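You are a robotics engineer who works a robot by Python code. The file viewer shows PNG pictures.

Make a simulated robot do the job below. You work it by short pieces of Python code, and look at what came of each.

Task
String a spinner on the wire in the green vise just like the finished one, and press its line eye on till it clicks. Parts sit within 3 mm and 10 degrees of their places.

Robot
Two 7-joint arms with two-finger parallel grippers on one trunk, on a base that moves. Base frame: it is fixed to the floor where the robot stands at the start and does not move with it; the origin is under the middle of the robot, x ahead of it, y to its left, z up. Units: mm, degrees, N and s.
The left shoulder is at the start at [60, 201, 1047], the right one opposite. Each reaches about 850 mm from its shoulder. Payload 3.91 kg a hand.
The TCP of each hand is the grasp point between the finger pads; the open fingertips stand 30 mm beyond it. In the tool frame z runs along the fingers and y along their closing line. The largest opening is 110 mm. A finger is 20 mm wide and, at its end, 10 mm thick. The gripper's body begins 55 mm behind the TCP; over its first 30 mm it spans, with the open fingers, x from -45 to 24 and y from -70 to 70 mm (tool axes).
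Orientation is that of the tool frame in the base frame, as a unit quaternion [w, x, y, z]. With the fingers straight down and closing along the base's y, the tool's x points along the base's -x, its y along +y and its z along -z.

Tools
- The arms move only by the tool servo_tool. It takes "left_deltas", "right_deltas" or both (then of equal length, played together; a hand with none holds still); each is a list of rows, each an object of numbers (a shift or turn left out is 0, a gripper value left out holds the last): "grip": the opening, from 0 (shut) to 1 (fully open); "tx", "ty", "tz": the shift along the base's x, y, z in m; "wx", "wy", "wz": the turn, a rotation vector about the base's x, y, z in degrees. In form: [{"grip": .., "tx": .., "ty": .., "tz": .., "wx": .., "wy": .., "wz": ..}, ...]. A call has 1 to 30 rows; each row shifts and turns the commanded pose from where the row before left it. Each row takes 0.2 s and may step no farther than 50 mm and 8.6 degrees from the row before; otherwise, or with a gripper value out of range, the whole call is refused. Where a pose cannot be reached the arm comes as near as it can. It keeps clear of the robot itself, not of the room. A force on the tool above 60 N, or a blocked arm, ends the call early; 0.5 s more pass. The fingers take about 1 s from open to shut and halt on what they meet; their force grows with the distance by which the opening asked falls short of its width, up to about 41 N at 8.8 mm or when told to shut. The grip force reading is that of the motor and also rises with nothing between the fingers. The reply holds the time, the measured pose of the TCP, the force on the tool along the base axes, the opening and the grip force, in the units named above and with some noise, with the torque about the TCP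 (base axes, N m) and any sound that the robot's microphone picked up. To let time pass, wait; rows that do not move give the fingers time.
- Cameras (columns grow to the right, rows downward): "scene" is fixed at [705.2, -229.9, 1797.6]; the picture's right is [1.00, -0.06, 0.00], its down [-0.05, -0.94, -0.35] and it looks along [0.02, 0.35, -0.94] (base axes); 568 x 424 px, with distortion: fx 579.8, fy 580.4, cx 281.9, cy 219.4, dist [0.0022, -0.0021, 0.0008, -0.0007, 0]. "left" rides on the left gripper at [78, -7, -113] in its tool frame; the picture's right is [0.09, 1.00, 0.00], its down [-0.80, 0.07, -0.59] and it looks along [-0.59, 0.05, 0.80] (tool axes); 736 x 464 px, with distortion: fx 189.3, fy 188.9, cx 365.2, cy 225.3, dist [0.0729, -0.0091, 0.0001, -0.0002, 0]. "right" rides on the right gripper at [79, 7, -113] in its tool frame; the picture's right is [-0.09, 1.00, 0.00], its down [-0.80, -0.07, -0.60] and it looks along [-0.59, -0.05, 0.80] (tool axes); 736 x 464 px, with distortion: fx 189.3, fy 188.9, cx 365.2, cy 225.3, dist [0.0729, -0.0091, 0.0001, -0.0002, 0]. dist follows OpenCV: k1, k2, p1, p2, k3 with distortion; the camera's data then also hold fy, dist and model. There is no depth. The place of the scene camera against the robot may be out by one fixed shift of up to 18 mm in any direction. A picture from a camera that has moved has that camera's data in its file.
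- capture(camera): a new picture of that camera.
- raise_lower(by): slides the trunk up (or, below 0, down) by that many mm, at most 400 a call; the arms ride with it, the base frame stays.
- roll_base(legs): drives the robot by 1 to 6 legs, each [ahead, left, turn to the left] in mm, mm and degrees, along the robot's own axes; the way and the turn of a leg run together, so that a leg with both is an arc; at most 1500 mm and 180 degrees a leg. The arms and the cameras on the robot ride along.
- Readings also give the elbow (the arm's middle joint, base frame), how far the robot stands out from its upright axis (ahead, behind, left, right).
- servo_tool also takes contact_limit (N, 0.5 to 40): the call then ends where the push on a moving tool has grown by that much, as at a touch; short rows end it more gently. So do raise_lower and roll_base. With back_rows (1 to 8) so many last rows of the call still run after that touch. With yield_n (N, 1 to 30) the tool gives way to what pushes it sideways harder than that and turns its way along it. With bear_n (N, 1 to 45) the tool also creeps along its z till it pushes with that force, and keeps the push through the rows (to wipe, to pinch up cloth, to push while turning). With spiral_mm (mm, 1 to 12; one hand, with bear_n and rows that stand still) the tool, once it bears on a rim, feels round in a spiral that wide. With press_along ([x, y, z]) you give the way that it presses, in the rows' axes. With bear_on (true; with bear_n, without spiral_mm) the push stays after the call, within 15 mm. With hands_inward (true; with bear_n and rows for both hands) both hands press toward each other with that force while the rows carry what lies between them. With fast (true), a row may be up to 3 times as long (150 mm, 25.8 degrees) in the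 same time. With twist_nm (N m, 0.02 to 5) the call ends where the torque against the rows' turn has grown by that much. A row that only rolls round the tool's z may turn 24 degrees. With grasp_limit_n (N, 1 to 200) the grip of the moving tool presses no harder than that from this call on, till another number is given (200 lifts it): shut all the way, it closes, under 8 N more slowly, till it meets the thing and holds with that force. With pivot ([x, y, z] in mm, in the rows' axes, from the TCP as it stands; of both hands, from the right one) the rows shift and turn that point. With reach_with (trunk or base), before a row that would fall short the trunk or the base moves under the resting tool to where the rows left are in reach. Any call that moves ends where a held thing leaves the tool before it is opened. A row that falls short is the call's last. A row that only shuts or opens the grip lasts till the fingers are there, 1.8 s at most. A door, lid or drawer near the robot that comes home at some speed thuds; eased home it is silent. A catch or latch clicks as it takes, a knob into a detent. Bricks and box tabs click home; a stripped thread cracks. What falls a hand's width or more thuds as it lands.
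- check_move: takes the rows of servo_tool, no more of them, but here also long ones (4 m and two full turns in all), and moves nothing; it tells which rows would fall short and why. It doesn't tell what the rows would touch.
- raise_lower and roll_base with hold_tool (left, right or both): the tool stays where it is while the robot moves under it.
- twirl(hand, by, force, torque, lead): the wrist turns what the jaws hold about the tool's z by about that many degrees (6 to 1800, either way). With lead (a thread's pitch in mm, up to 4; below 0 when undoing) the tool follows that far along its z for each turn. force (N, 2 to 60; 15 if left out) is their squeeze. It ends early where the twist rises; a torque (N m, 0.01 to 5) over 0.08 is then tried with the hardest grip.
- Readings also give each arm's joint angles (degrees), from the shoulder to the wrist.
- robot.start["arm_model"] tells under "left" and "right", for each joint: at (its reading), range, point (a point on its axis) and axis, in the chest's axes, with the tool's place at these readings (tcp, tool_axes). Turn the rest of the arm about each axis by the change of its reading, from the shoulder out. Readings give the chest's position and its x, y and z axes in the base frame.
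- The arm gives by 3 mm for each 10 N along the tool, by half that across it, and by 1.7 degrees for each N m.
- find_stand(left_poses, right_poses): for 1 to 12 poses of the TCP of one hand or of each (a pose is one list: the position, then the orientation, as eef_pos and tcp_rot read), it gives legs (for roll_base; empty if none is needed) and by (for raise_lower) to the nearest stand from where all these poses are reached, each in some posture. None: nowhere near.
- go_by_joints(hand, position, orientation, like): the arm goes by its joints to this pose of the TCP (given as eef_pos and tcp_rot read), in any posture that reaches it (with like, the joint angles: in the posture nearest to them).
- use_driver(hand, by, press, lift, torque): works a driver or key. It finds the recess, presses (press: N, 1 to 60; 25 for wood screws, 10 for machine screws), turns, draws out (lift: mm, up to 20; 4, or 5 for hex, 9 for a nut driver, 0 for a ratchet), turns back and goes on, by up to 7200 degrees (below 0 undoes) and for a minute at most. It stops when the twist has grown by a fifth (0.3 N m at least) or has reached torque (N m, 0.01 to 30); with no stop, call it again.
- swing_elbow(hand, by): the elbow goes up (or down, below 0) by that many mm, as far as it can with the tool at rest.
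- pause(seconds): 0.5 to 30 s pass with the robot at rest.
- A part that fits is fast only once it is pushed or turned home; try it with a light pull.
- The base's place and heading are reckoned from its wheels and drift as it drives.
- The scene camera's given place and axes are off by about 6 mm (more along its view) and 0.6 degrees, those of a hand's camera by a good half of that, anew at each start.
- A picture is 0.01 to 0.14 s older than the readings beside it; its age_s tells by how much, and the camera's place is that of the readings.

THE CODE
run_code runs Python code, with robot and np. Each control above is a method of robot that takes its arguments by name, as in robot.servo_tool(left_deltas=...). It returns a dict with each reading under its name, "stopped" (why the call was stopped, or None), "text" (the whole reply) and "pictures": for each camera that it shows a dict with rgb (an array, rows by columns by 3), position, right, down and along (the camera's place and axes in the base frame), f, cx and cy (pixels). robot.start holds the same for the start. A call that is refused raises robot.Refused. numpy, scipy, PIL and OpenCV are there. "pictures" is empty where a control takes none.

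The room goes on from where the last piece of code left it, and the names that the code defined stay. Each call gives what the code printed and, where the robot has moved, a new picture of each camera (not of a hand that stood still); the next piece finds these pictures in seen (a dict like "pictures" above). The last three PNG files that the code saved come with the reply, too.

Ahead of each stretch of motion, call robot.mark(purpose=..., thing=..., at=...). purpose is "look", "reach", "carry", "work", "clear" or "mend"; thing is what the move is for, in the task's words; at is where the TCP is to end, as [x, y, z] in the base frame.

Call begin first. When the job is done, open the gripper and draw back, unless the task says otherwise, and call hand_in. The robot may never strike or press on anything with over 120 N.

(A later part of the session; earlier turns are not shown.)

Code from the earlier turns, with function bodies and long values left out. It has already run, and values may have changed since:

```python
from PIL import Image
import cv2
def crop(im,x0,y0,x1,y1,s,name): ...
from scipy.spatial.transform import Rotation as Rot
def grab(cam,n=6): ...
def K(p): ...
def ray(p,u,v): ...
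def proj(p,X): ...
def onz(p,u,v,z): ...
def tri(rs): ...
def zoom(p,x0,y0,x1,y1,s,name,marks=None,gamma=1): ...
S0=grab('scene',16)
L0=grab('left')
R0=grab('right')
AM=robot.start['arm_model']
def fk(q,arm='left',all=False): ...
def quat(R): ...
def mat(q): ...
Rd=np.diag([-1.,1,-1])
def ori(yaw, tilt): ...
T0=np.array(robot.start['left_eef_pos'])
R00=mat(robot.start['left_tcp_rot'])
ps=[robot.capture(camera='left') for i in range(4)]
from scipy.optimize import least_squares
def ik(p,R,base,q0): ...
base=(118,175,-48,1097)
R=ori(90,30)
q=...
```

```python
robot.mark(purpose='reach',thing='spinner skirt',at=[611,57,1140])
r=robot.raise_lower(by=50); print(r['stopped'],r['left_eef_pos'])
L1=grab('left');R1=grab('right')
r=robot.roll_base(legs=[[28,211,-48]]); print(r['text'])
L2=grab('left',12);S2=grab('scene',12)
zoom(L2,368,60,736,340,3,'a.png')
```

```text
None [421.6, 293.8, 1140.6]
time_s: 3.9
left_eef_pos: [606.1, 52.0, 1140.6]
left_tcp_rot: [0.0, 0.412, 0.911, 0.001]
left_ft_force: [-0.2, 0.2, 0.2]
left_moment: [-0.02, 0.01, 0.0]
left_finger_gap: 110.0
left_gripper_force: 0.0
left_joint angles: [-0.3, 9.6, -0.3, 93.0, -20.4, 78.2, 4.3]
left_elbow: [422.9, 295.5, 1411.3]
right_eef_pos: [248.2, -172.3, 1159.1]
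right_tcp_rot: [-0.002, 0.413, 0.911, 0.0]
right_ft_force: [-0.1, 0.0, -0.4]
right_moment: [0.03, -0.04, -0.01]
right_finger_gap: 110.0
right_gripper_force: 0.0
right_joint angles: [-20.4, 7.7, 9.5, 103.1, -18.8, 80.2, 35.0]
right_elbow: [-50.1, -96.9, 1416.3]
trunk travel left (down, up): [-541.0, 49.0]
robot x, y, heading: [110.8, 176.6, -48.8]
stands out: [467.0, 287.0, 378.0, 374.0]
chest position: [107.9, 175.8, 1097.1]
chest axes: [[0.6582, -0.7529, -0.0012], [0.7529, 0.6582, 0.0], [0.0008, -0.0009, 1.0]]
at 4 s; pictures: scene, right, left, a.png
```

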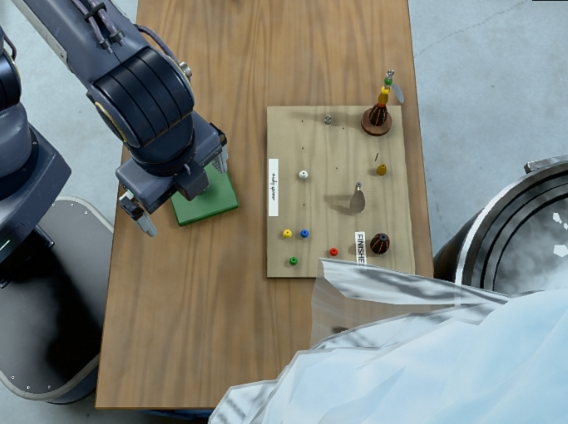

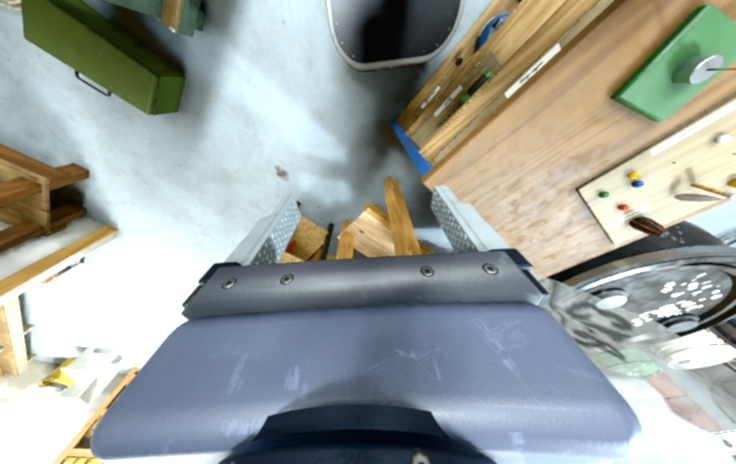

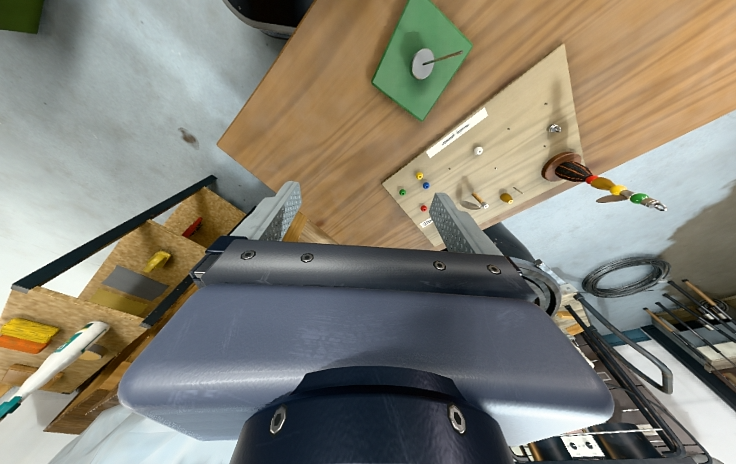

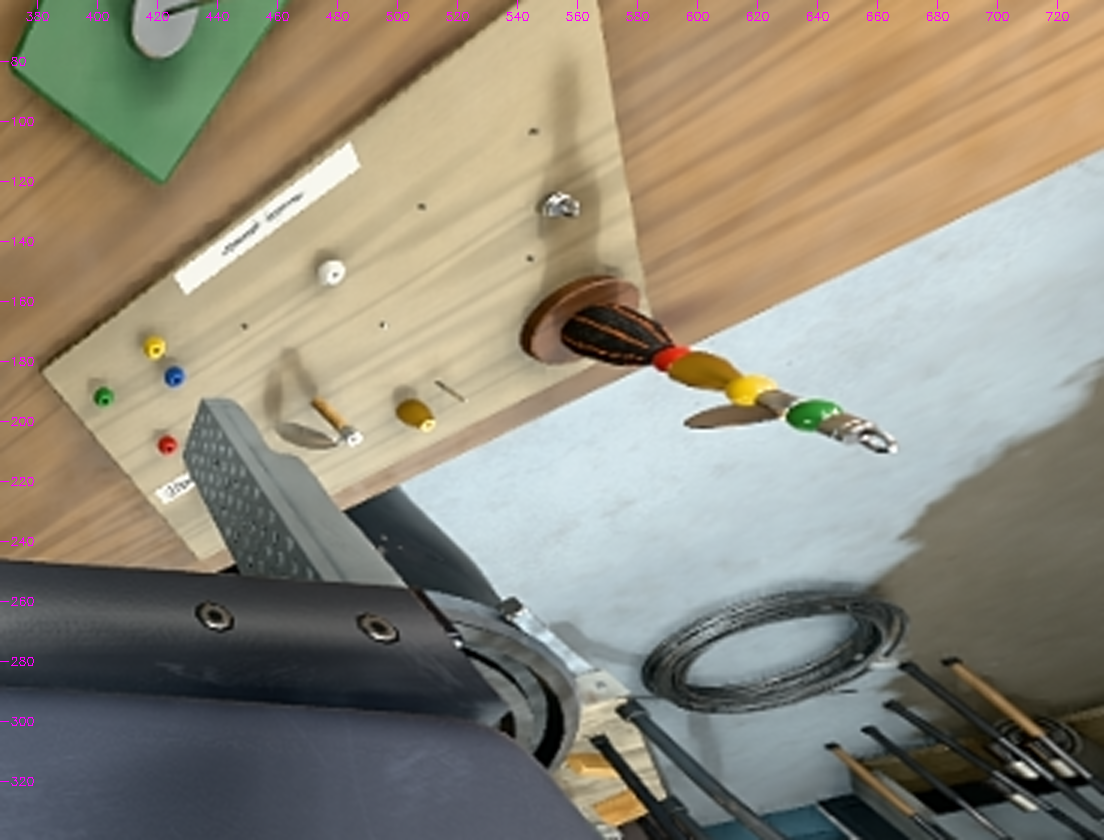

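```python
R2=grab('right',12)
def vview(p,X,w,h,s,up=(0,0,1),gamma=1,marks=None):
    # picture resampled on the vertical plane through X that faces the camera; mm scale
    X=np.array(X,float); d=X-p['position']; d[2]=0; d/=np.linalg.norm(d); e1=np.cross(d,[0,0,1]); e2=np.array([0,0,-1.])
    return plane(p,X,e1,e2,w,h,s,gamma,marks,lab=(0,1,X[2],-1))
def plane(p,X,e1,e2,w,h,s,gamma=1,marks=None,lab=(0,1,0,1)):
    a=(np.arange(int(w*s))+.5)/s-w/2;b=(np.arange(int(h*s))+.5)/s-h/2
    A,B=np.meshgrid(a,b); Pn=np.array(X)+A[...,None]*e1+B[...,None]*e2
    uv=fproj(p,Pn.reshape(-1,3)).reshape(len(b),len(a),2).astype('float32')
    c=cv2.remap(np.array(p['rgb'],'float32'),uv[...,0],uv[...,1],cv2.INTER_CUBIC)
    c=(255*(np.clip(c,0,255)/255)**gamma).astype('uint8').copy()
    st=5 if s>=8 else 10 if s>=4 else 20
    for k in range(-200,400):
        v=k*st; x=((v-lab[0])*lab[1]+w/2)*s
        if 0<x<w*s: cv2.line(c,(int(x),0),(int(x),7),(255,0,255),1);cv2.putText(c,str(v),(int(x)-12,19),0,.38,(255,0,255),1)
        y=((v-lab[2])*lab[3]+h/2)*s
        if 0<y<h*s: cv2.line(c,(0,int(y)),(7,int(y)),(255,0,255),1);cv2.putText(c,str(v),(9,int(y)+4),0,.38,(255,0,255),1)
    if marks is not None:
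        n=np.cross(e1,e2);o=p['position']
        for M in marks:
            M=np.array(M,float);Q=o+(M-o)*((X-o)@n)/((M-o)@n)-X
            cv2.circle(c,(int((Q@e1+w/2)*s),int((Q@e2+h/2)*s)),1,(0,255,255),-1)
    return c
def fproj(p,X):
    X=np.atleast_2d(np.array(X,float))-p['position']
    z=X@p['along'];x=X@p['right']/z;y=X@p['down']/z;k1,k2,p1,p2,k3=p['dist'];r2=x*x+y*y;f=1+k1*r2+k2*r2*r2
    return np.stack([p['f']*(x*f+2*p1*x*y+p2*(r2+2*x*x))+p['cx'],p['fy']*(y*f+p1*(r2+2*y*y)+2*p2*x*y)+p['cy']],1)
def top(p,X,w,h,s,gamma=1,marks=None):
    X=np.array(X,float); return plane(p,X,np.array([1.,0,0]),np.array([0,-1.,0]),w,h,s,gamma,marks,lab=(X[0],1,X[1],-1))
def save(name,*ims):
    H=max(i.shape[0] for i in ims)
    Image.fromarray(np.hstack([np.pad(i,((0,H-i.shape[0]),(0,4),(0,0))) for i in ims])).save(name)
obs=dict(eye=((327.7,119.5),(554,128)),white=((303,174),(477.8,150.5)),yellow=((286.8,233),(419,175.3)),blue=((304,233),(425.7,185)),green=((293,260.5),(402,191.8)),red=((333.3,251.5),(423.3,207.7)),bodytop=((382.7,165.2),(510,201)),clevtop=((358.2,183.7),(485.5,205.7)),fingreen=((388,80.6),(639,197.5)),finyel=((385,89.7),(617.5,189.5)),pin=((377.8,152.5),(522.5,193.5)),pinb=((375,160.3),(513,186.5)),wb=((197.3,181.3),(422,64.5)),wt=((184.2,142.6),(461,52)),b3=((267,276.5),(382,183.5)))
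for k,(a,b) in obs.items(): print(k,tri([ray(S0,*a),ray(L2,*b)]))
F=tri([ray(S0,388,80.6),ray(L2,639,197.5)])[0]
save('a.png',vview(L2,[F[0],F[1],960],80,200,5),vview(S0,[F[0],F[1],960],80,200,5))
B=tri([ray(S0,382.7,165.2),ray(L2,510,201)])[0];C=tri([ray(S0,358.2,183.7),ray(L2,485.5,205.7)])[0];E=tri([ray(S0,327.7,119.5),ray(L2,554,128)])[0]
save('b.png',vview(L2,[B[0],B[1],900],40,90,8),vview(L2,[C[0],C[1],900],70,90,8),vview(L2,[E[0],E[1],900],40,90,8))
zoom(R2,570,0,736,260,4,'c.png')
```

```text
eye (array([815.88, 288.91, 887.26]), [5.21, 5.21])
white (array([763.64, 186.31, 887.57]), [3.87, 3.87])
yellow (array([729.67,  83.53, 884.85]), [2.19, 2.19])
blue (array([758.07,  81.95, 883.2 ]), [2.76, 2.76])
green (array([737.01,  36.63, 881.48]), [2.16, 2.16])
red (array([804.06,  47.7 , 879.75]), [3.32, 3.32])
bodytop (array([899.83, 187.57, 899.27]), [5.8, 5.8])
clevtop (array([849.63, 144.14, 928.61]), [4.61, 4.61])
fingreen (array([ 904.05,  284.4 , 1005.47]), [6.47, 6.47])
finyel (array([903.07, 283.43, 980.66]), [6.7, 6.7])
pin (array([893.25, 209.21, 904.77]), [5.88, 5.88])
pinb (array([893.05, 209.88, 873.99]), [5.65, 5.65])
wb (array([587.81, 168.91, 925.35]), [0.59, 0.59])
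wt (array([ 586.91,  167.9 , 1059.08]), [1.91, 1.91])
b3 (array([694.26,  15.32, 874.28]), [0.36, 0.36])
at 4 s; pictures: a.png, b.png, c.png
```

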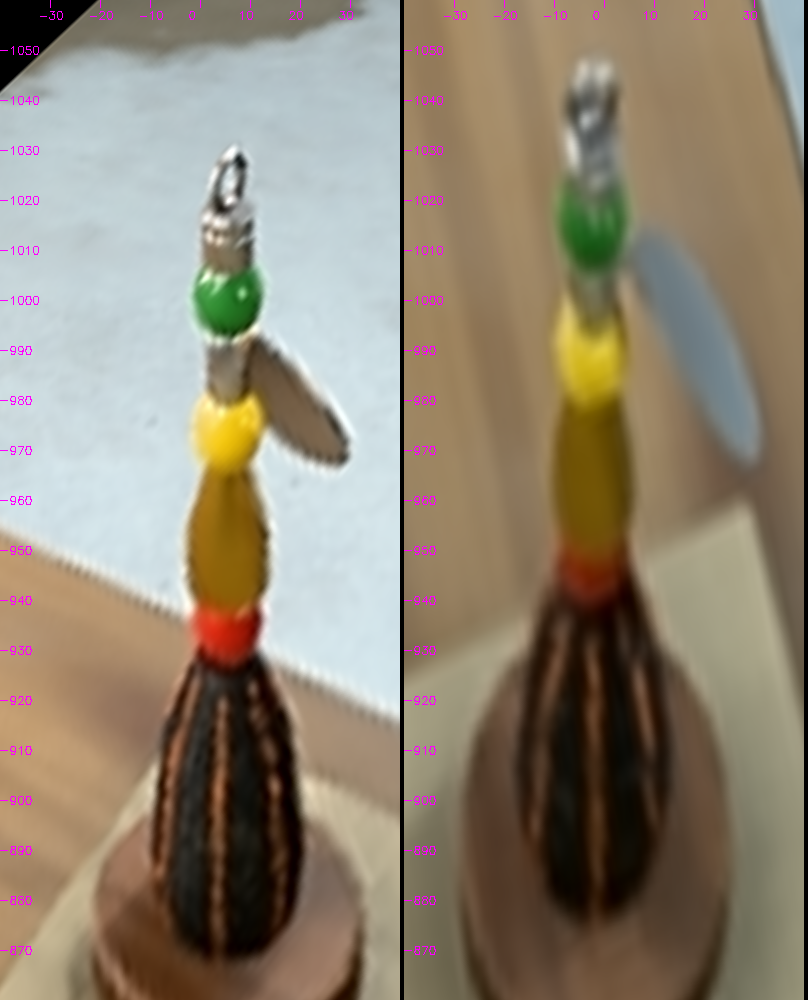

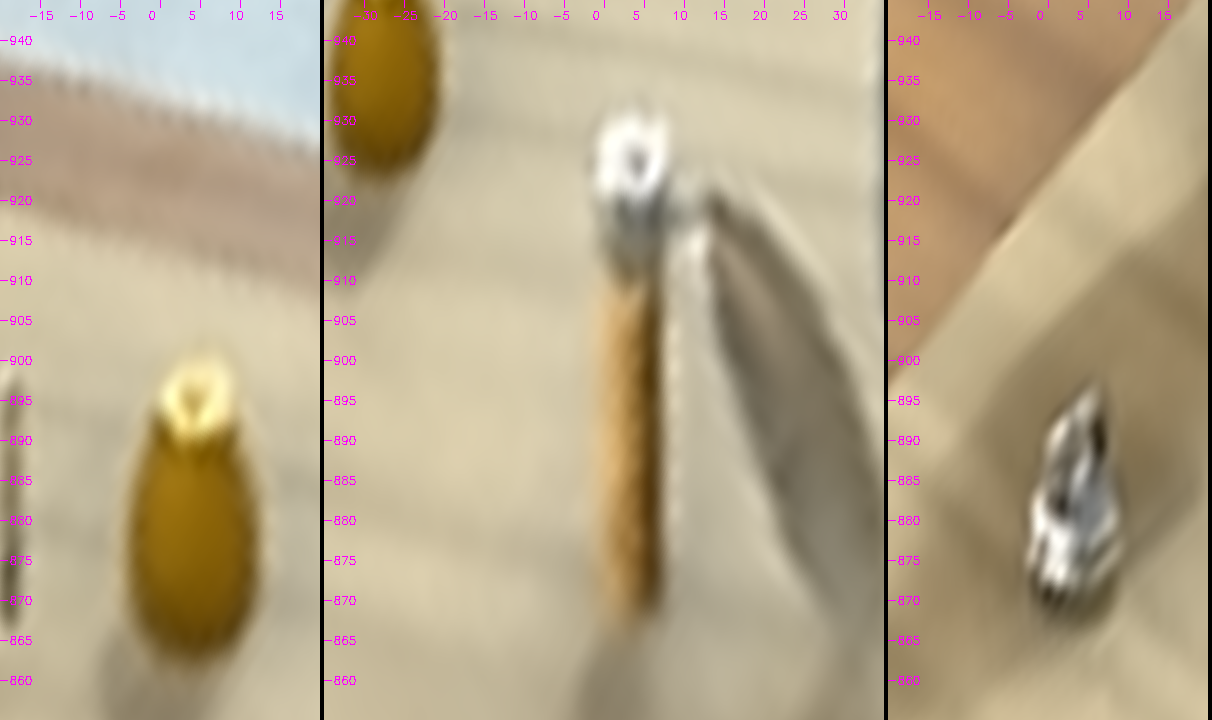

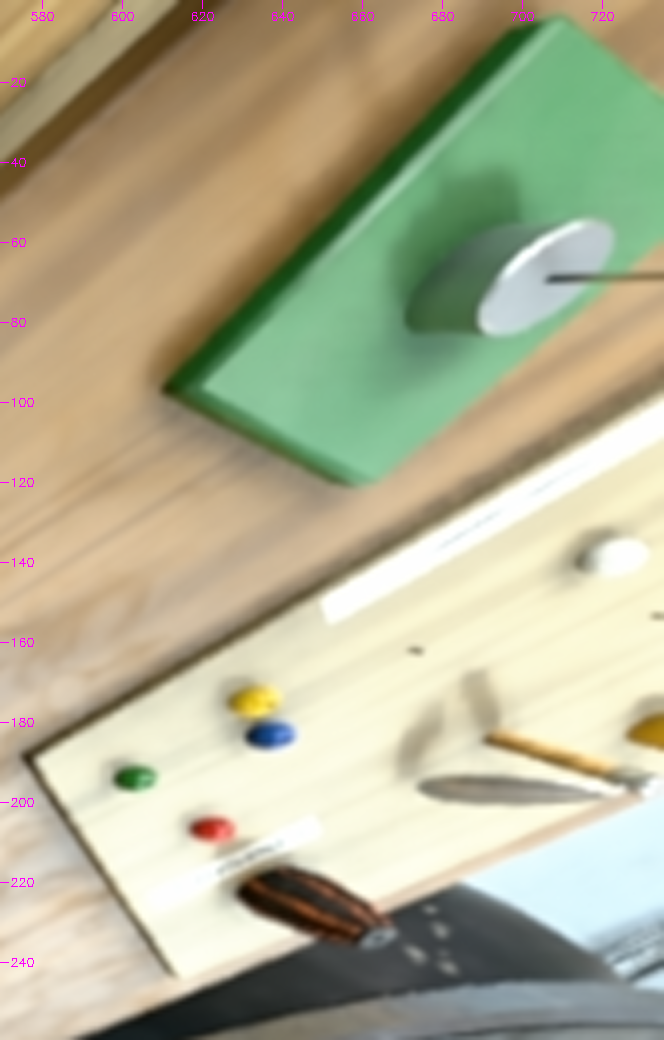

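```python
from scipy.spatial.transform import Slerp
from scipy.interpolate import PchipInterpolator
st={'r':r}
def pose(): return np.array(st['r']['left_eef_pos']),mat(st['r']['left_tcp_rot'])
def brief(r):
    R=mat(r['left_tcp_rot']); print('stop',r['stopped'],'pos',r['left_eef_pos'],'F',r['left_ft_force'],'M',r['left_moment'],'gap',r['left_finger_gap'],'gf',r['left_gripper_force'],'t',r['time_s'])
    known=set(robot.start.keys())
    for l in r['text'].split('\n'):
        if l.split(':')[0] not in known: print('  >>',l)
def plan(wps,R1=None,gap=None,v=40,w=7.5,start=None,n=None,rot=(0,1)):
    p0,R0=start if start else pose()
    W=np.array([p0]+[np.array(x,float) for x in wps]); d=np.r_[0,np.cumsum(np.maximum(np.linalg.norm(np.diff(W,axis=0),axis=1),1e-3))]
    f=PchipInterpolator(d/d[-1],W)
    rv=np.zeros(3) if R1 is None else np.degrees(Rot.from_matrix(R1@R0.T).as_rotvec())
    N=n or 2
    while True:
        k=np.arange(N)+.5; sp=np.minimum(1,np.minimum(k,N-k)/2.2); s=np.r_[0,np.cumsum(sp)]/sp.sum()
        dp=np.diff(f(s),axis=0); sr=np.diff(np.clip((s-rot[0])/(rot[1]-rot[0]),0,1))
        if np.linalg.norm(dp,axis=1).max()<=v and sr.max()*np.linalg.norm(rv)<=w: break
        N+=1
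    rows=[dict(tx=a[0]/1e3,ty=a[1]/1e3,tz=a[2]/1e3,wx=rv[0]*b,wy=rv[1]*b,wz=rv[2]*b) for a,b in zip(dp,sr)]
    rows=[{k:float(x) for k,x in q.items()} for q in rows]
    if gap is not None: rows[0]['grip']=gap/110
    return rows
def run(rows,**kw):
    r=robot.servo_tool(left_deltas=rows,**kw); st['r']=r; brief(r); return r
PIC={}
def snap(name,n=10):
    p=grab('left',n); p['T'],p['R']=pose(); p['gap']=st['r']['left_finger_gap']; PIC[name]=p; return p
L2['T'],L2['R']=pose();L2['gap']=110;PIC['L2']=L2
RW=ori(90,30)
tgt=np.array([878,52,985])-22*RW[:,2]
rows=plan([[750,75,1115],tgt],RW,gap=50)
print(len(rows)); print(robot.check_move(left_deltas=rows)['text'])
```

```text
21
every row is in reach
at 4 s; pictures: scene
```

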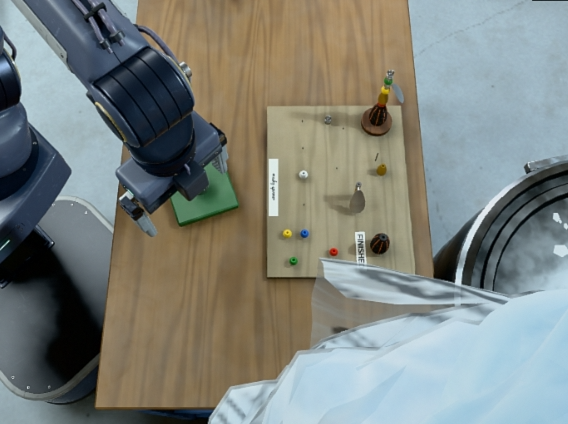

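```python
robot.mark(purpose='reach',thing='spinner skirt',at=[878,63,907])
r=run(rows); print(tgt,np.degrees(Rot.from_matrix(pose()[1]@RW.T).as_rotvec()),r['left_joint angles'],r['chest position'])
L3=snap('L3')
zoom(L3,220,100,520,300,4,'a.png')
```

```text
stop None pos [877.8, 64.2, 1003.3] F [0.5, 0.0, 0.8] M [0.01, -0.02, -0.02] gap 50.4 gf 0.0 t 8.5
  >> left joints allow a turn about the tool's z of: [280.0, -90.0]
[ 878.     63.   1004.05] [-0.16  0.16 -0.04] [27.3, 46.9, -18.7, 49.1, 29.7, 69.9, 90.0] [110.0, 175.8, 1095.9]
at 8 s; pictures: scene, left, a.png
```

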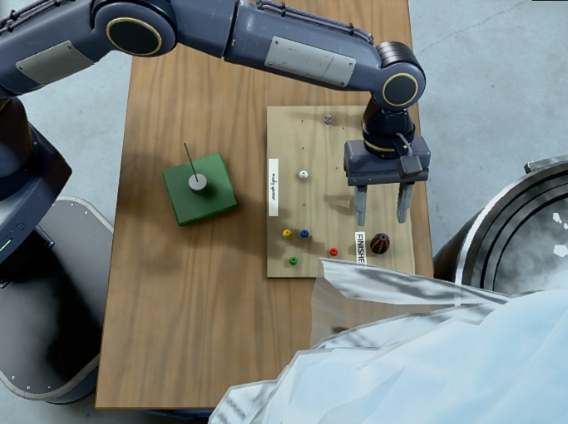

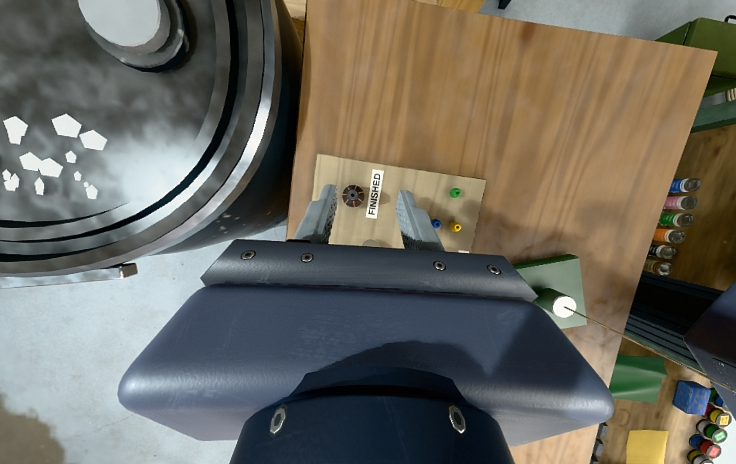

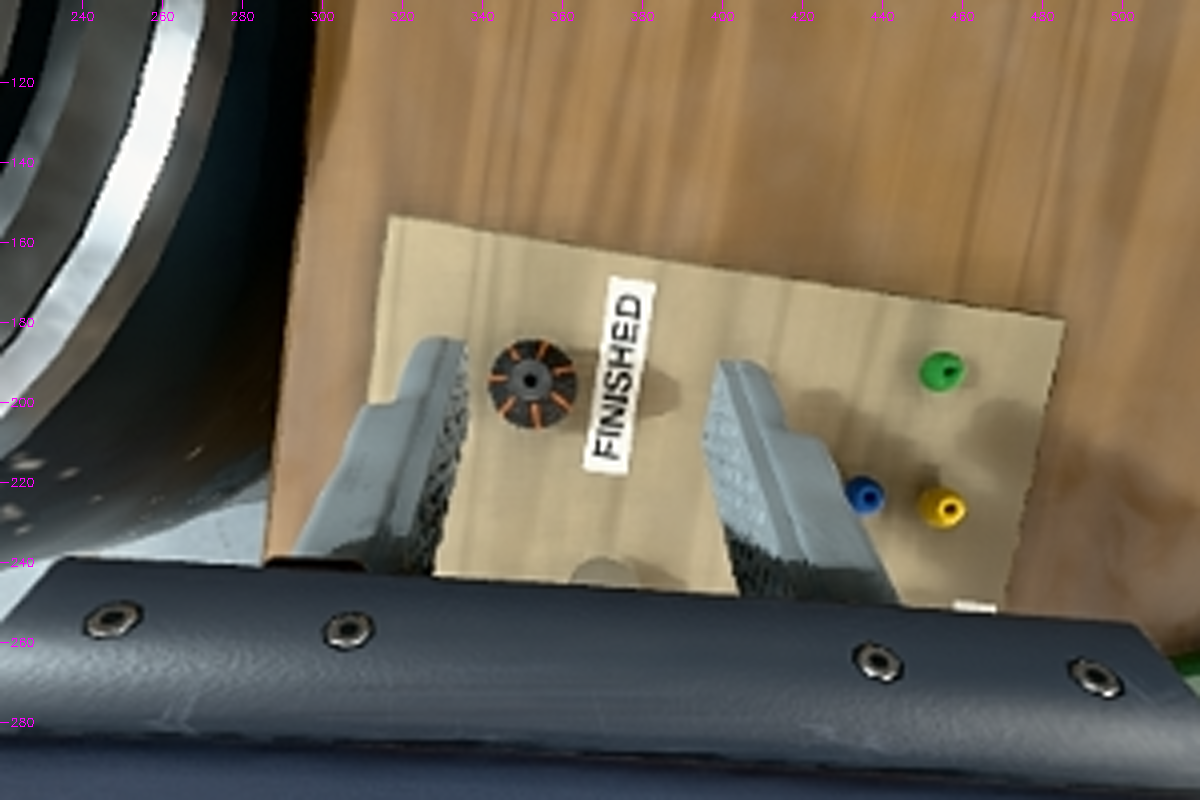

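```python
S3=grab('scene',12);S3['T'],S3['R']=pose()
zoom(L3,305,170,425,225,10,'a.png')
zoom(L2,395,35,475,90,12,'b.png')
zoom(S3,340,135,440,265,8,'c.png')
```

```text
at 8 s; pictures: a.png, b.png, c.png
```

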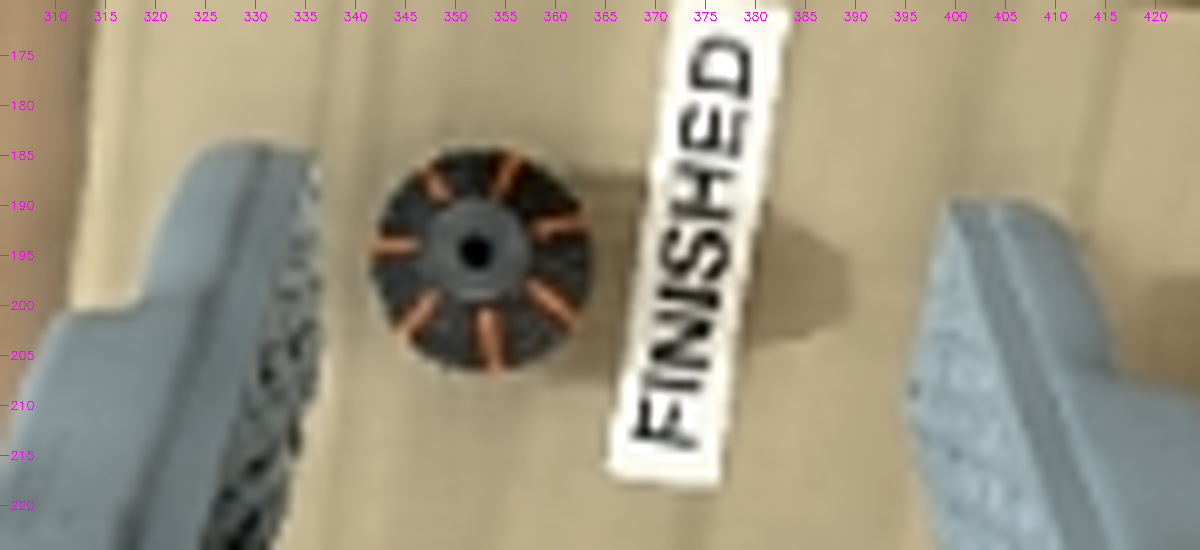

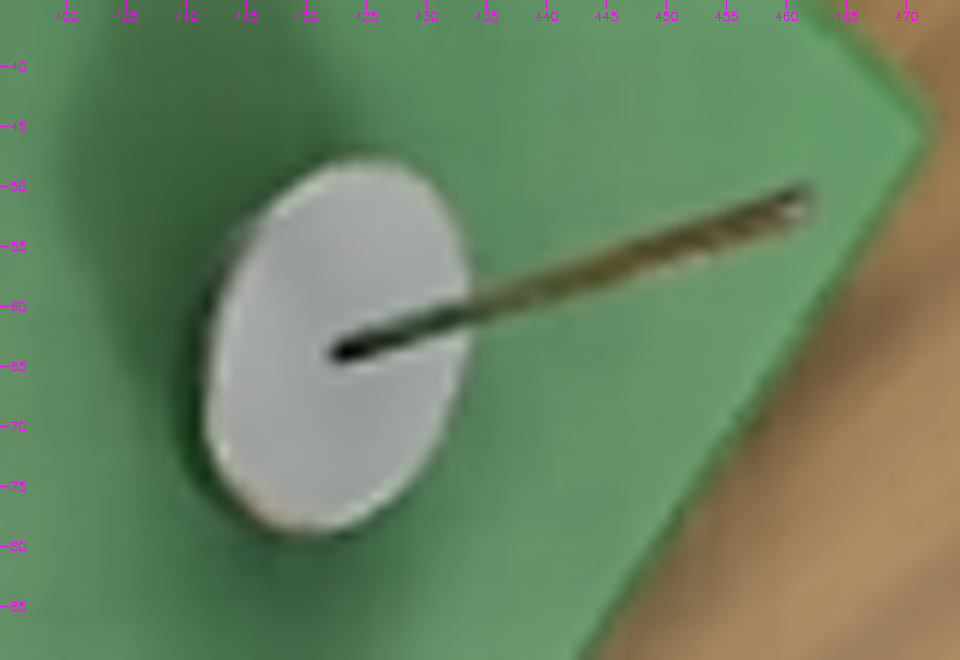

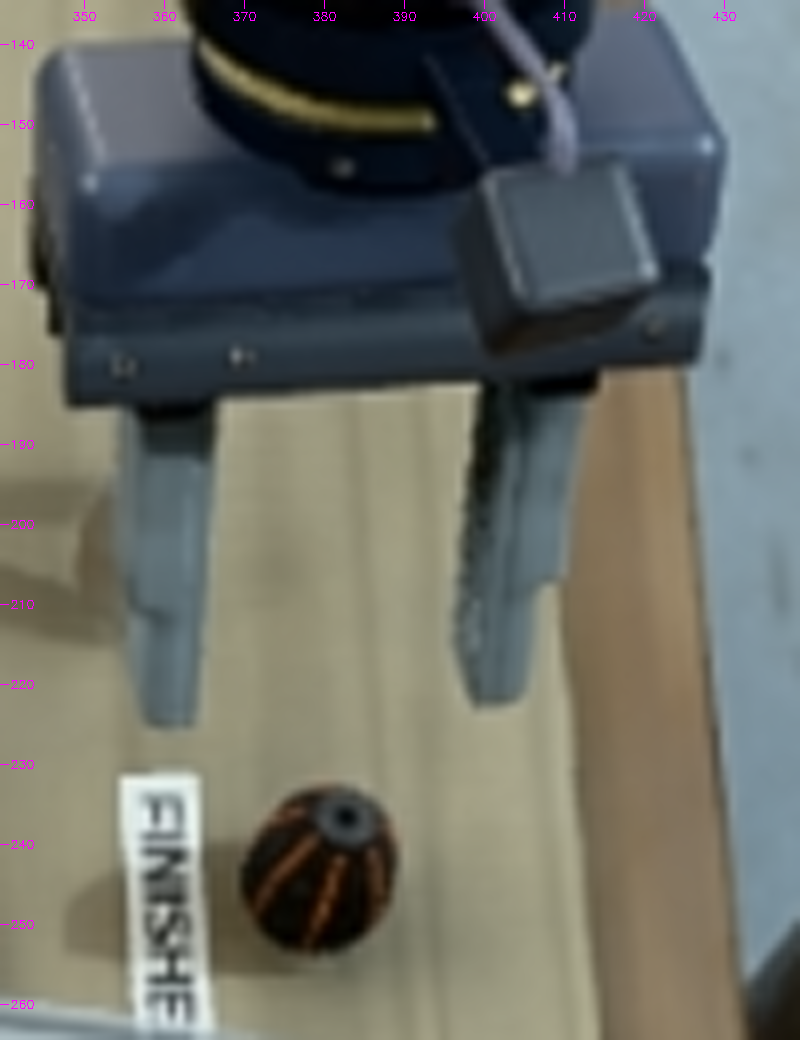

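```python
zoom(L2,275,170,315,215,20,'a.png')
zoom(L0,420,182,460,227,20,'b.png')
zoom(L3,520,240,736,410,5,'c.png')
```

```text
at 8 s; pictures: a.png, b.png, c.png
```

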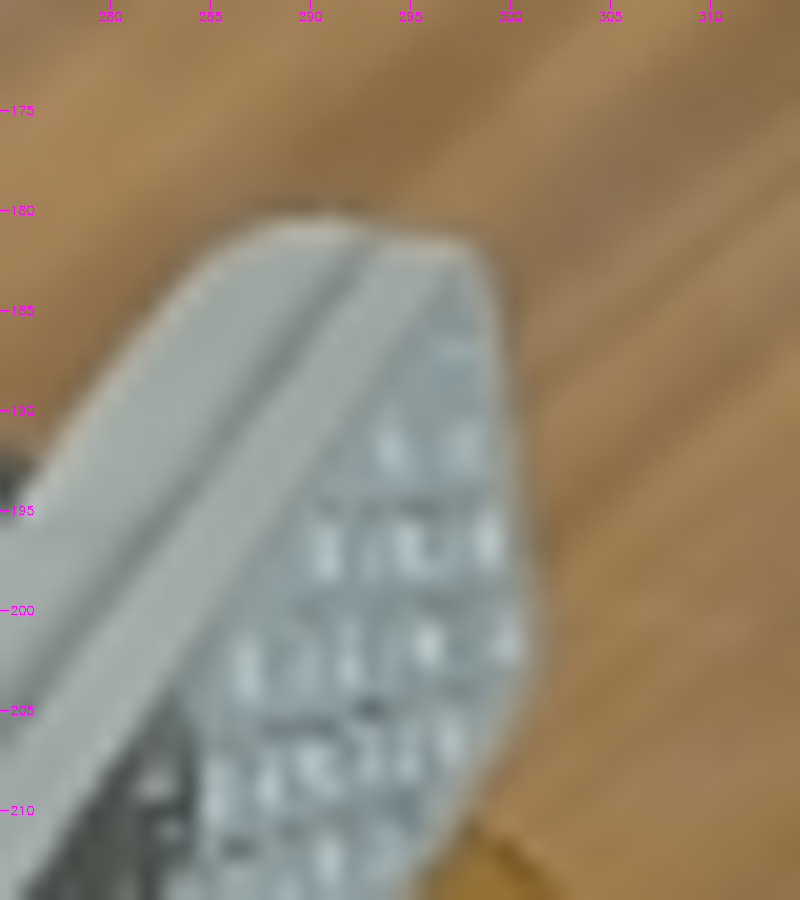

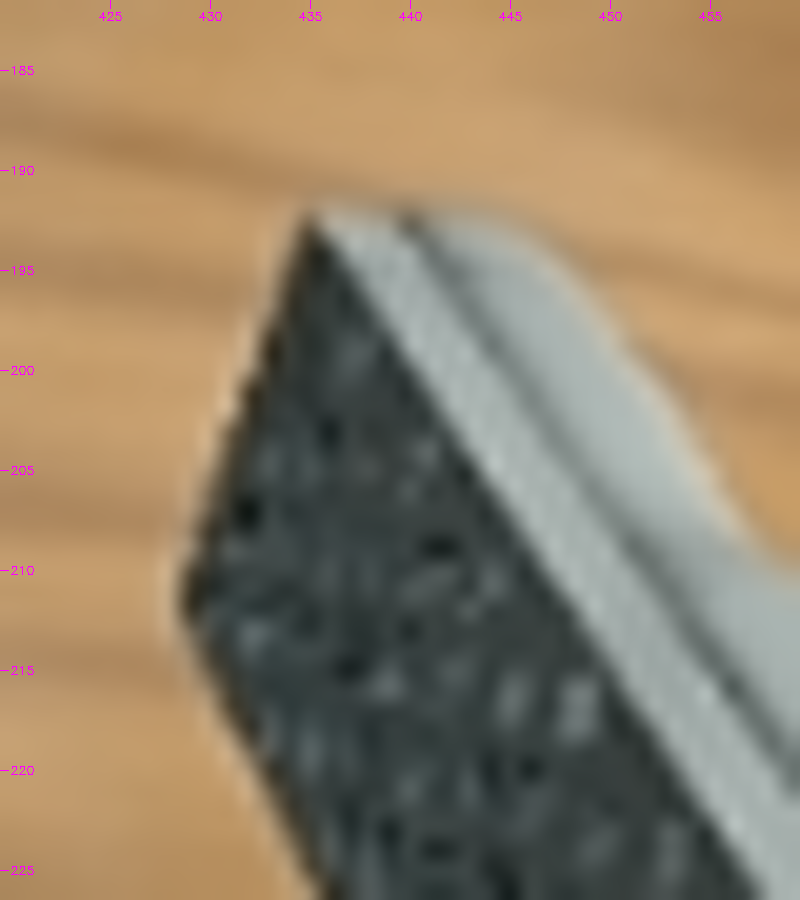

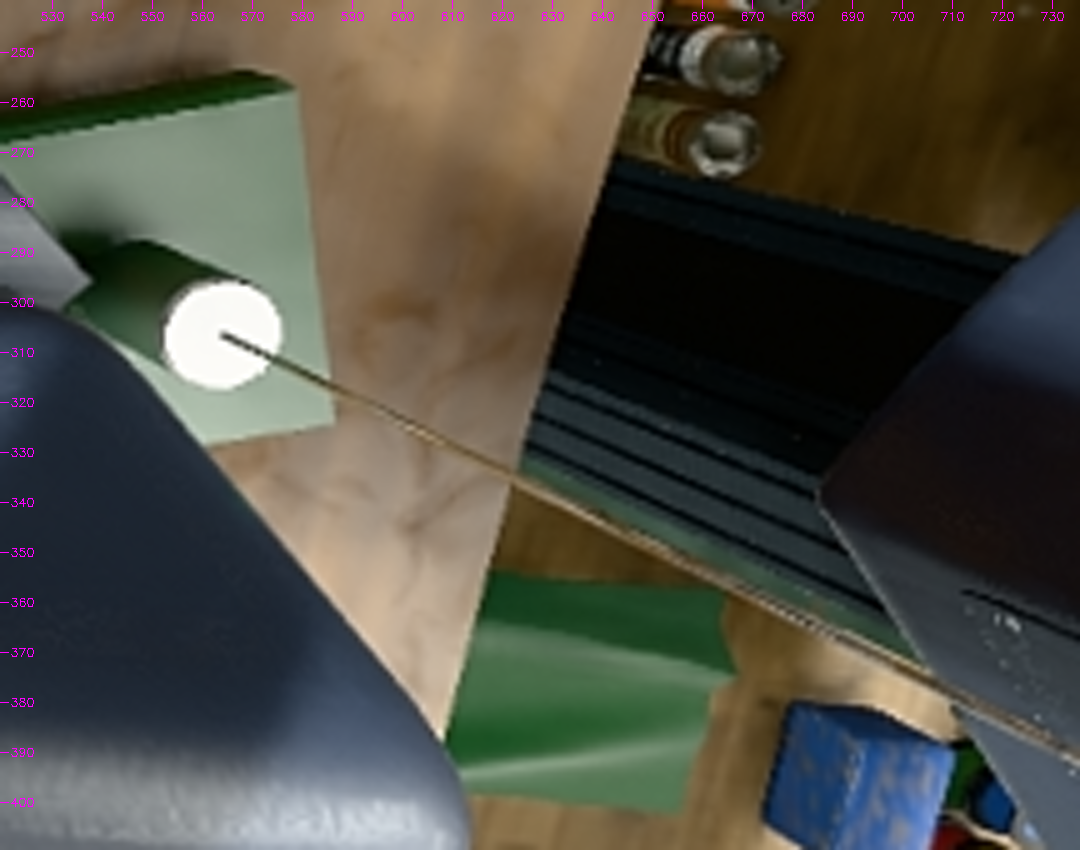

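```python
def blob(p,u,v,rad,fn,thr=.5,it=3):
    # centroid of fn(rgb) above half height near (u,v)
    for _ in range(it):
        x0,y0=int(round(u))-int(rad)-3,int(round(v))-int(rad)-3;n=2*int(rad)+7
        c=cv2.resize(np.array(p['rgb'][y0:y0+n,x0:x0+n],'float32'),None,fx=8,fy=8,interpolation=cv2.INTER_CUBIC)
        g=fn(c);Y,X=np.mgrid[:n*8,:n*8];X=(X+.5)/8-.5+x0;Y=(Y+.5)/8-.5+y0;rr=np.hypot(X-u,Y-v)
        bg=np.median(g[(rr>rad-.6)&(rr<rad+.2)]);pk=np.percentile(g[rr<rad*.6],90)
        w=np.clip((g-bg)/(pk-bg)-thr+.15,0,.3)*(rr<rad);u,v=(w*X).sum()/w.sum(),(w*Y).sum()/w.sum()
    return round(float(u),2),round(float(v),2)
dark=lambda c:-c.mean(2)
def corner(p,u,v,w=4):
    g=np.array(p['rgb'],'float32')[...,2].copy()
    c=cv2.cornerSubPix(g,np.array([[[u,v]]],'float32'),(w,w),(-1,-1),(3,50,1e-3))[0,0];return round(float(c[0]),2),round(float(c[1]),2)
PIC['S']=S0
OB={}
def add(n,pic,uv,s=.4): OB.setdefault(n,{})[pic]=(uv[0],uv[1],s)
add('wb','L2',(422.8,63.8));add('wb','L3',(564,306.4));add('wb','S',(197.4,181.6))
add('wt','L2',(461,51.5));add('wt','S',(184.2,142.9))
add('skirt','L3',blob(L3,352,194.6,3.5,dark),.2);add('skirt','S',blob(S0,382.7,236.6,2.5,dark),.2)
for n,a,b in [('p1',(302,120.5),(545.3,103.3)),('p2',(302.4,147.7),(508,128.3)),('p3',(303.4,204),(449,168.3)),('p4',(342.8,128),(544,145.7)),('p5',(336.3,167.7),(495.3,167.7))]:
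    add(n,'S',blob(S0,*a,2.5,dark));add(n,'L2',blob(L2,*b,2.5,dark))
def tile(items,name,rad=9,s=14):
    ims=[]
    for p,u,v in items:
        x0,y0=int(round(u))-rad,int(round(v))-rad
        zoom(p,x0,y0,x0+2*rad+1,y0+2*rad+1,s,'t.tmp.bmp',marks=[(u,v)]);ims.append(np.array(Image.open('t.tmp.bmp')))
    while len(ims)%4: ims.append(ims[0]*0)
    Image.fromarray(np.vstack([np.hstack(ims[i:i+4]) for i in range(0,len(ims),4)])).save(name)
add('green','L3',blob(L3,456.7,192.2,2.5,dark));add('green','L2',blob(L2,402.6,192.8,2,dark));add('green','S',blob(S0,293.2,259.7,2,dark))
add('yellow','L3',blob(L3,456.8,226.7,2.5,dark));add('yellow','L2',blob(L2,419.7,176.3,2,dark));add('yellow','S',blob(S0,286.9,232,2,dark))
add('blue','L3',blob(L3,437,223.4,2.5,dark));add('blue','L2',blob(L2,426.3,186,2,dark));add('blue','S',blob(S0,304.2,232,2,dark))
add('b3','L3',(485.6,179.5),.6);add('b3','L2',(382,183.3),.6);add('b3','S',(266.8,276.5),.6)
add('tc','L3',(716.8,50.5),1.5);add('tc','L2',(217,145),1.2);add('tc','S',(95.7,406.5),1)
add('clev','L2',(485.5,205.7));add('clev','S',(358.2,183.7))
add('brass','L2',(510,201));add('brass','S',(382.7,165.2))
items=[(PIC[k],o[0],o[1]) for n in ['green','yellow','blue','b3','tc','clev','brass','wb'] for k,o in OB[n].items()]
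tile(items,'a.png')
```

```text
at 8 s; pictures: a.png
```

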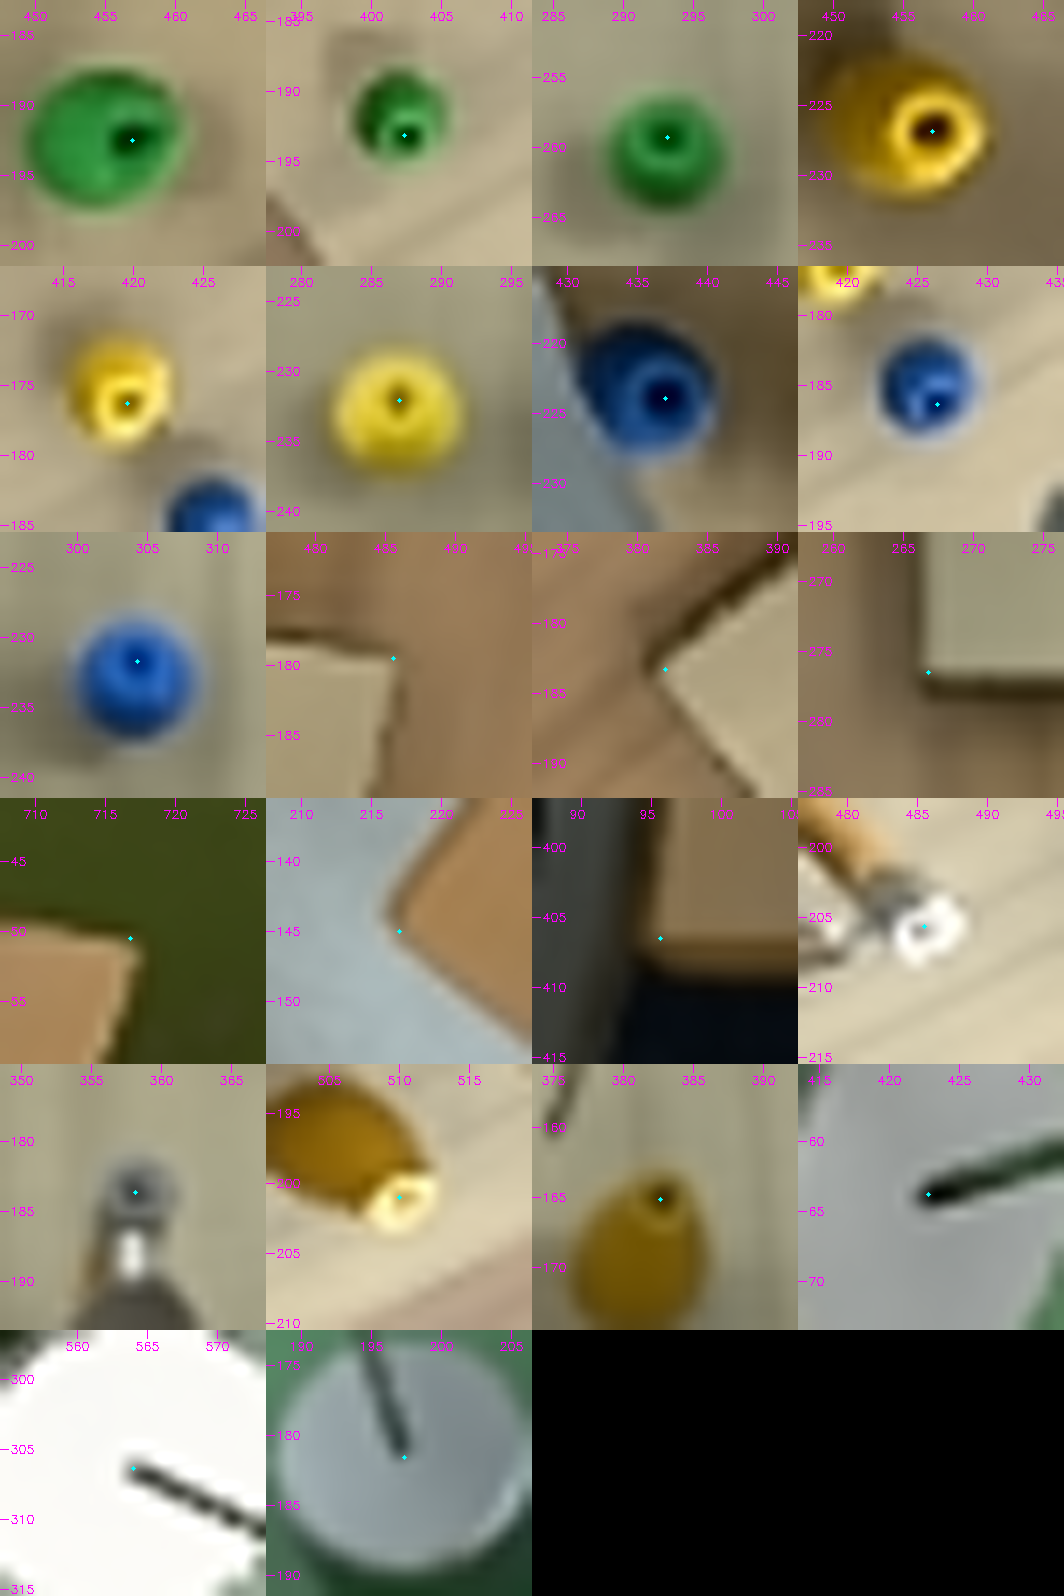

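```python
add('b3','L3',(485.8,179.9),.5);add('b3','L2',(381.7,183.2),.5);add('b3','S',(266.6,276.8),.5)
add('tc','L3',(717.4,51),1);add('tc','L2',(216.4,144.7),.8);add('tc','S',(95,406.7),.8)
add('wb','L3',(564.1,306.4));add('wb','S',(197.5,181.5))
add('clev','L2',(485.4,205.9));add('brass','L2',(510.2,201.3));add('brass','S',(382.7,165.1))
add('red','L2',blob(L2,423.8,208.8,2,dark));add('red','S',blob(S0,333.7,250.5,2,dark))
FO=[(110,1,-1,298.2,181.6,.4),(110,-1,-1,301.4,202.3,.6),(110,1,1,434.6,191.9,.4),(110,-1,1,428.2,211.7,.5),(50.2,1,-1,336.2,184.7,.5),(50.2,1,1,398.9,189.5,.5),(50.2,-1,1,395,209.7,.7)]
SO=[(S3['T'],S3['R'],50.2,1,1,364.3,225.2),(S3['T'],S3['R'],50.2,1,-1,398.3,223)]
def camtool(p):
    return p['R'].T@(p['position']-p['T']),p['R'].T@np.stack([p['right'],p['down'],p['along']],1)
for p in [L2,L3]: print(camtool(p)[0],Rot.from_matrix(camtool(p)[1]).as_rotvec(degrees=True))
c0=np.mean([camtool(p)[0] for p in [L2,L3]],0);C0=Rot.from_matrix([camtool(p)[1] for p in [L2,L3]]).mean().as_matrix()
rv=lambda v:Rot.from_rotvec(np.radians(v)).as_matrix()
def mk(p,o,M):
    q=dict(p);q['position']=o;q['right'],q['down'],q['along']=M.T;return q
def axes(p): return Rot.from_matrix(np.stack([p['right'],p['down'],p['along']],1)).as_matrix()
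def corr(p,x,e=np.zeros(6)):
    M=axes(p);return mk(p,p['position']+M@x[:3]+e[:3],rv(e[3:])@M@rv(x[3:6]))
VERT=[('wb','wt',.5)]; SAMEZ=[['green','yellow','blue','red'],['p1','p2','p3','p4','p5']]
def BA(verbose=True):
    global XL,XS,PT,FG,EP
    names=[n for n in OB if len(OB[n])>1];lp=sorted({k for n in names for k in OB[n] if k!='S'})
    x0=np.r_[np.zeros(12),10,30,np.zeros(6*len(lp)),np.concatenate([tri([ray(PIC[k],o[0],o[1]) for k,o in OB[n].items()])[0] for n in names])]
    def f(x,out=False):
        e={k:x[14+6*i:20+6*i] for i,k in enumerate(lp)}
        P=dict(zip(names,x[14+6*len(lp):].reshape(-1,3)))
        cs={k:corr(PIC[k],x[:6],e[k]) for k in lp};cs['S']=corr(S0,x[6:12]);res=[x[:3]/3,x[3:6]/.4,x[6:9]/12,x[9:12]/.8,[(x[12]-10)/.7,(x[13]-30)/.7]]
        for k in lp: res+=[e[k][:3]/.3,e[k][3:]/.06]
        for n in names:
            for k,o in OB[n].items():
                d=fproj(cs[k],P[n])[0]-o[:2];res.append(d/o[2])
                if out and np.abs(d).max()>max(.6,1.5*o[2]): print('res',n,k,d)
        ct=corr(mk(L2,c0,C0),x[:6])
        for g,sx,sy,u,v,s in FO:
            d=fproj(ct,[sx*x[12],sy*g/2,x[13]])[0]-(u,v);res.append(d/s)
            if out and np.abs(d).max()>.6: print('fing',g,sx,sy,d)
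        for T,R,g,sx,sy,u,v in SO:
            d=fproj(cs['S'],T+R@[sx*x[12],sy*g/2,x[13]])[0]-(u,v);res.append(d/.6)
            if out and np.abs(d).max()>.6: print('sfing',d)
        for a,b,s in VERT:
            if a in P and b in P: res.append((P[a]-P[b])[:2]/s)
        for g in SAMEZ:
            z=np.array([P[n][2] for n in g]);res.append((z-z.mean())/.4)
        if out: return P,e
        return np.concatenate(res)
    s=least_squares(f,x0,loss='soft_l1',f_scale=2);PT,EP=f(s.x,True);XL=s.x[:6];XS=s.x[6:12];FG=s.x[12:14]
    print('cost',s.cost,len(s.fun)-len(x0),'XL',XL,'XS',XS,'FG',FG)
    if verbose:
        for n in PT: print(n,PT[n])
BA()
cl=lambda p:corr(p,XL); cs_=lambda p:corr(p,XS)
k=PT['skirt'];save('a.png',vview(cs_(S0),[k[0],k[1],895],50,90,8),vview(R2,[k[0],k[1],895],70,90,8))
```

```text
[  78.16   -7.71 -111.45] [-29.23 -27.05  81.94]
[  78.39   -7.23 -113.04] [-29.4  -27.04  81.8 ]
res red L2 [1.16 0.48]
fing 50.2 -1 1 [-0.75 -0.28]
cost 13.707229735207719 57 XL [ 0.3   2.02  1.82 -0.01 -0.22  0.12] XS [ 9.36 10.65  1.49 -0.14 -0.02  1.14] FG [ 9.52 30.09]
wb [594.15 174.45 888.85]
wt [ 594.16  174.48 1026.68]
skirt [891.67  44.83 908.85]
p1 [784.17 293.63 859.62]
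p2 [780.1  238.87 859.6 ]
p3 [772.59 129.84 859.6 ]
p4 [857.13 273.28 859.61]
p5 [836.52 194.69 859.57]
green [746.14  29.28 870.06]
yellow [739.62  77.74 870.11]
blue [768.73  75.7  870.14]
b3 [700.46   7.33 856.57]
tc [ 421.84 -177.36  848.26]
clev [862.57 138.14 912.99]
brass [913.87 182.08 883.68]
red [813.57  39.13 869.98]
at 8 s; pictures: a.png
```

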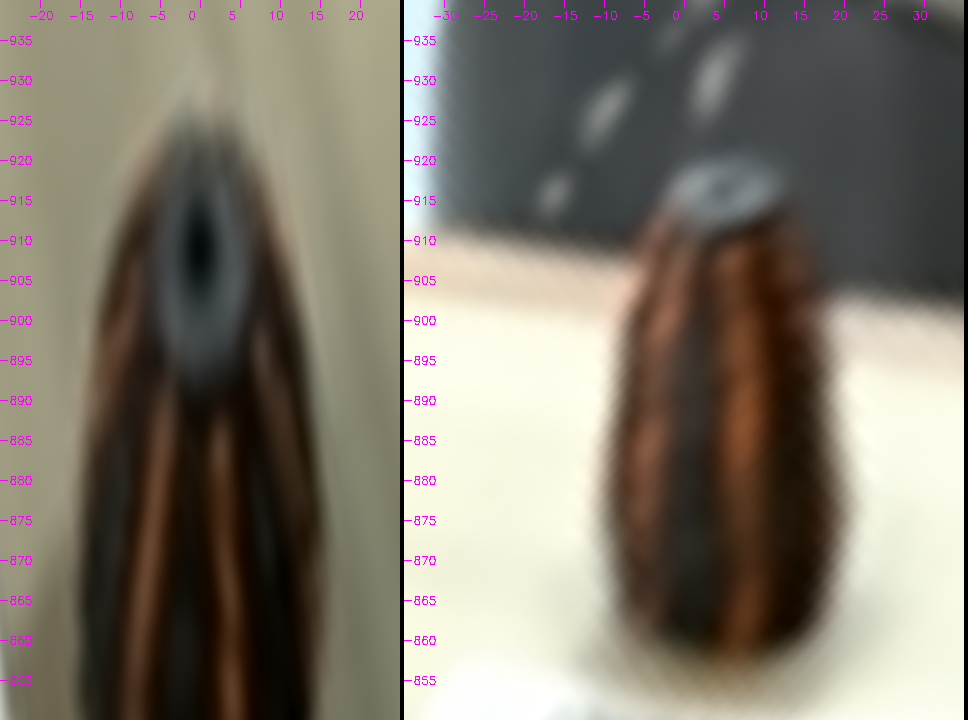

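```python
L0['T'],L0['R']=T0,R00
c0=np.mean([camtool(p)[0] for p in [L0,L3]],0);C0=Rot.from_matrix([camtool(p)[1] for p in [L0,L2,L3]]).mean().as_matrix()
del OB['red']['L2'];add('red','L2',(423.8,208.8),.6)
BA()
k=PT['skirt'];print(k)
tgt=np.array([k[0],k[1],912])-22*RW[:,2]
r=run(plan([tgt],RW,gap=46,v=22));print(tgt,np.degrees(Rot.from_matrix(pose()[1]@RW.T).as_rotvec()))
L4=snap('L4');print(camtool(L4)[0])
zoom(L4,260,130,560,280,4,'a.png',marks=fproj(cl(L4),[PT[n] for n in ['skirt','red','green','yellow','blue','b3']]))
```

```text
fing 50.2 -1 1 [-0.77 -0.28]
cost 9.728132739056024 57 XL [ 0.14  1.43  2.61 -0.03 -0.25  0.13] XS [ 9.01  8.32  1.61 -0.32  0.02  1.08] FG [ 9.53 30.06]
wb [594.08 174.21 887.62]
wt [ 594.07  174.23 1025.87]
skirt [891.85  44.49 908.83]
p1 [784.18 293.34 858.39]
p2 [780.15 238.59 858.36]
p3 [772.71 129.55 858.36]
p4 [857.19 273.   858.37]
p5 [836.64 194.42 858.34]
green [746.29  28.94 868.97]
yellow [739.73  77.42 869.01]
blue [768.87  75.38 869.04]
b3 [700.57   6.95 855.38]
tc [ 421.49 -178.08  846.7 ]
clev [862.68 137.94 911.91]
brass [914.01 181.85 882.54]
red [814.51  39.37 868.94]
[891.85  44.49 908.83]
stop None pos [890.0, 54.4, 933.8] F [0.8, -0.1, -0.5] M [-0.02, 0.01, 0.02] gap 46.7 gf 0.1 t 10.7
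  >> left joints allow a turn about the tool's z of: [280.0, -90.0]
[891.85  55.49 931.05] [ 0.34 -0.18 -0.04]
[  78.55   -8.73 -112.66]
at 11 s; pictures: scene, left, a.png
```

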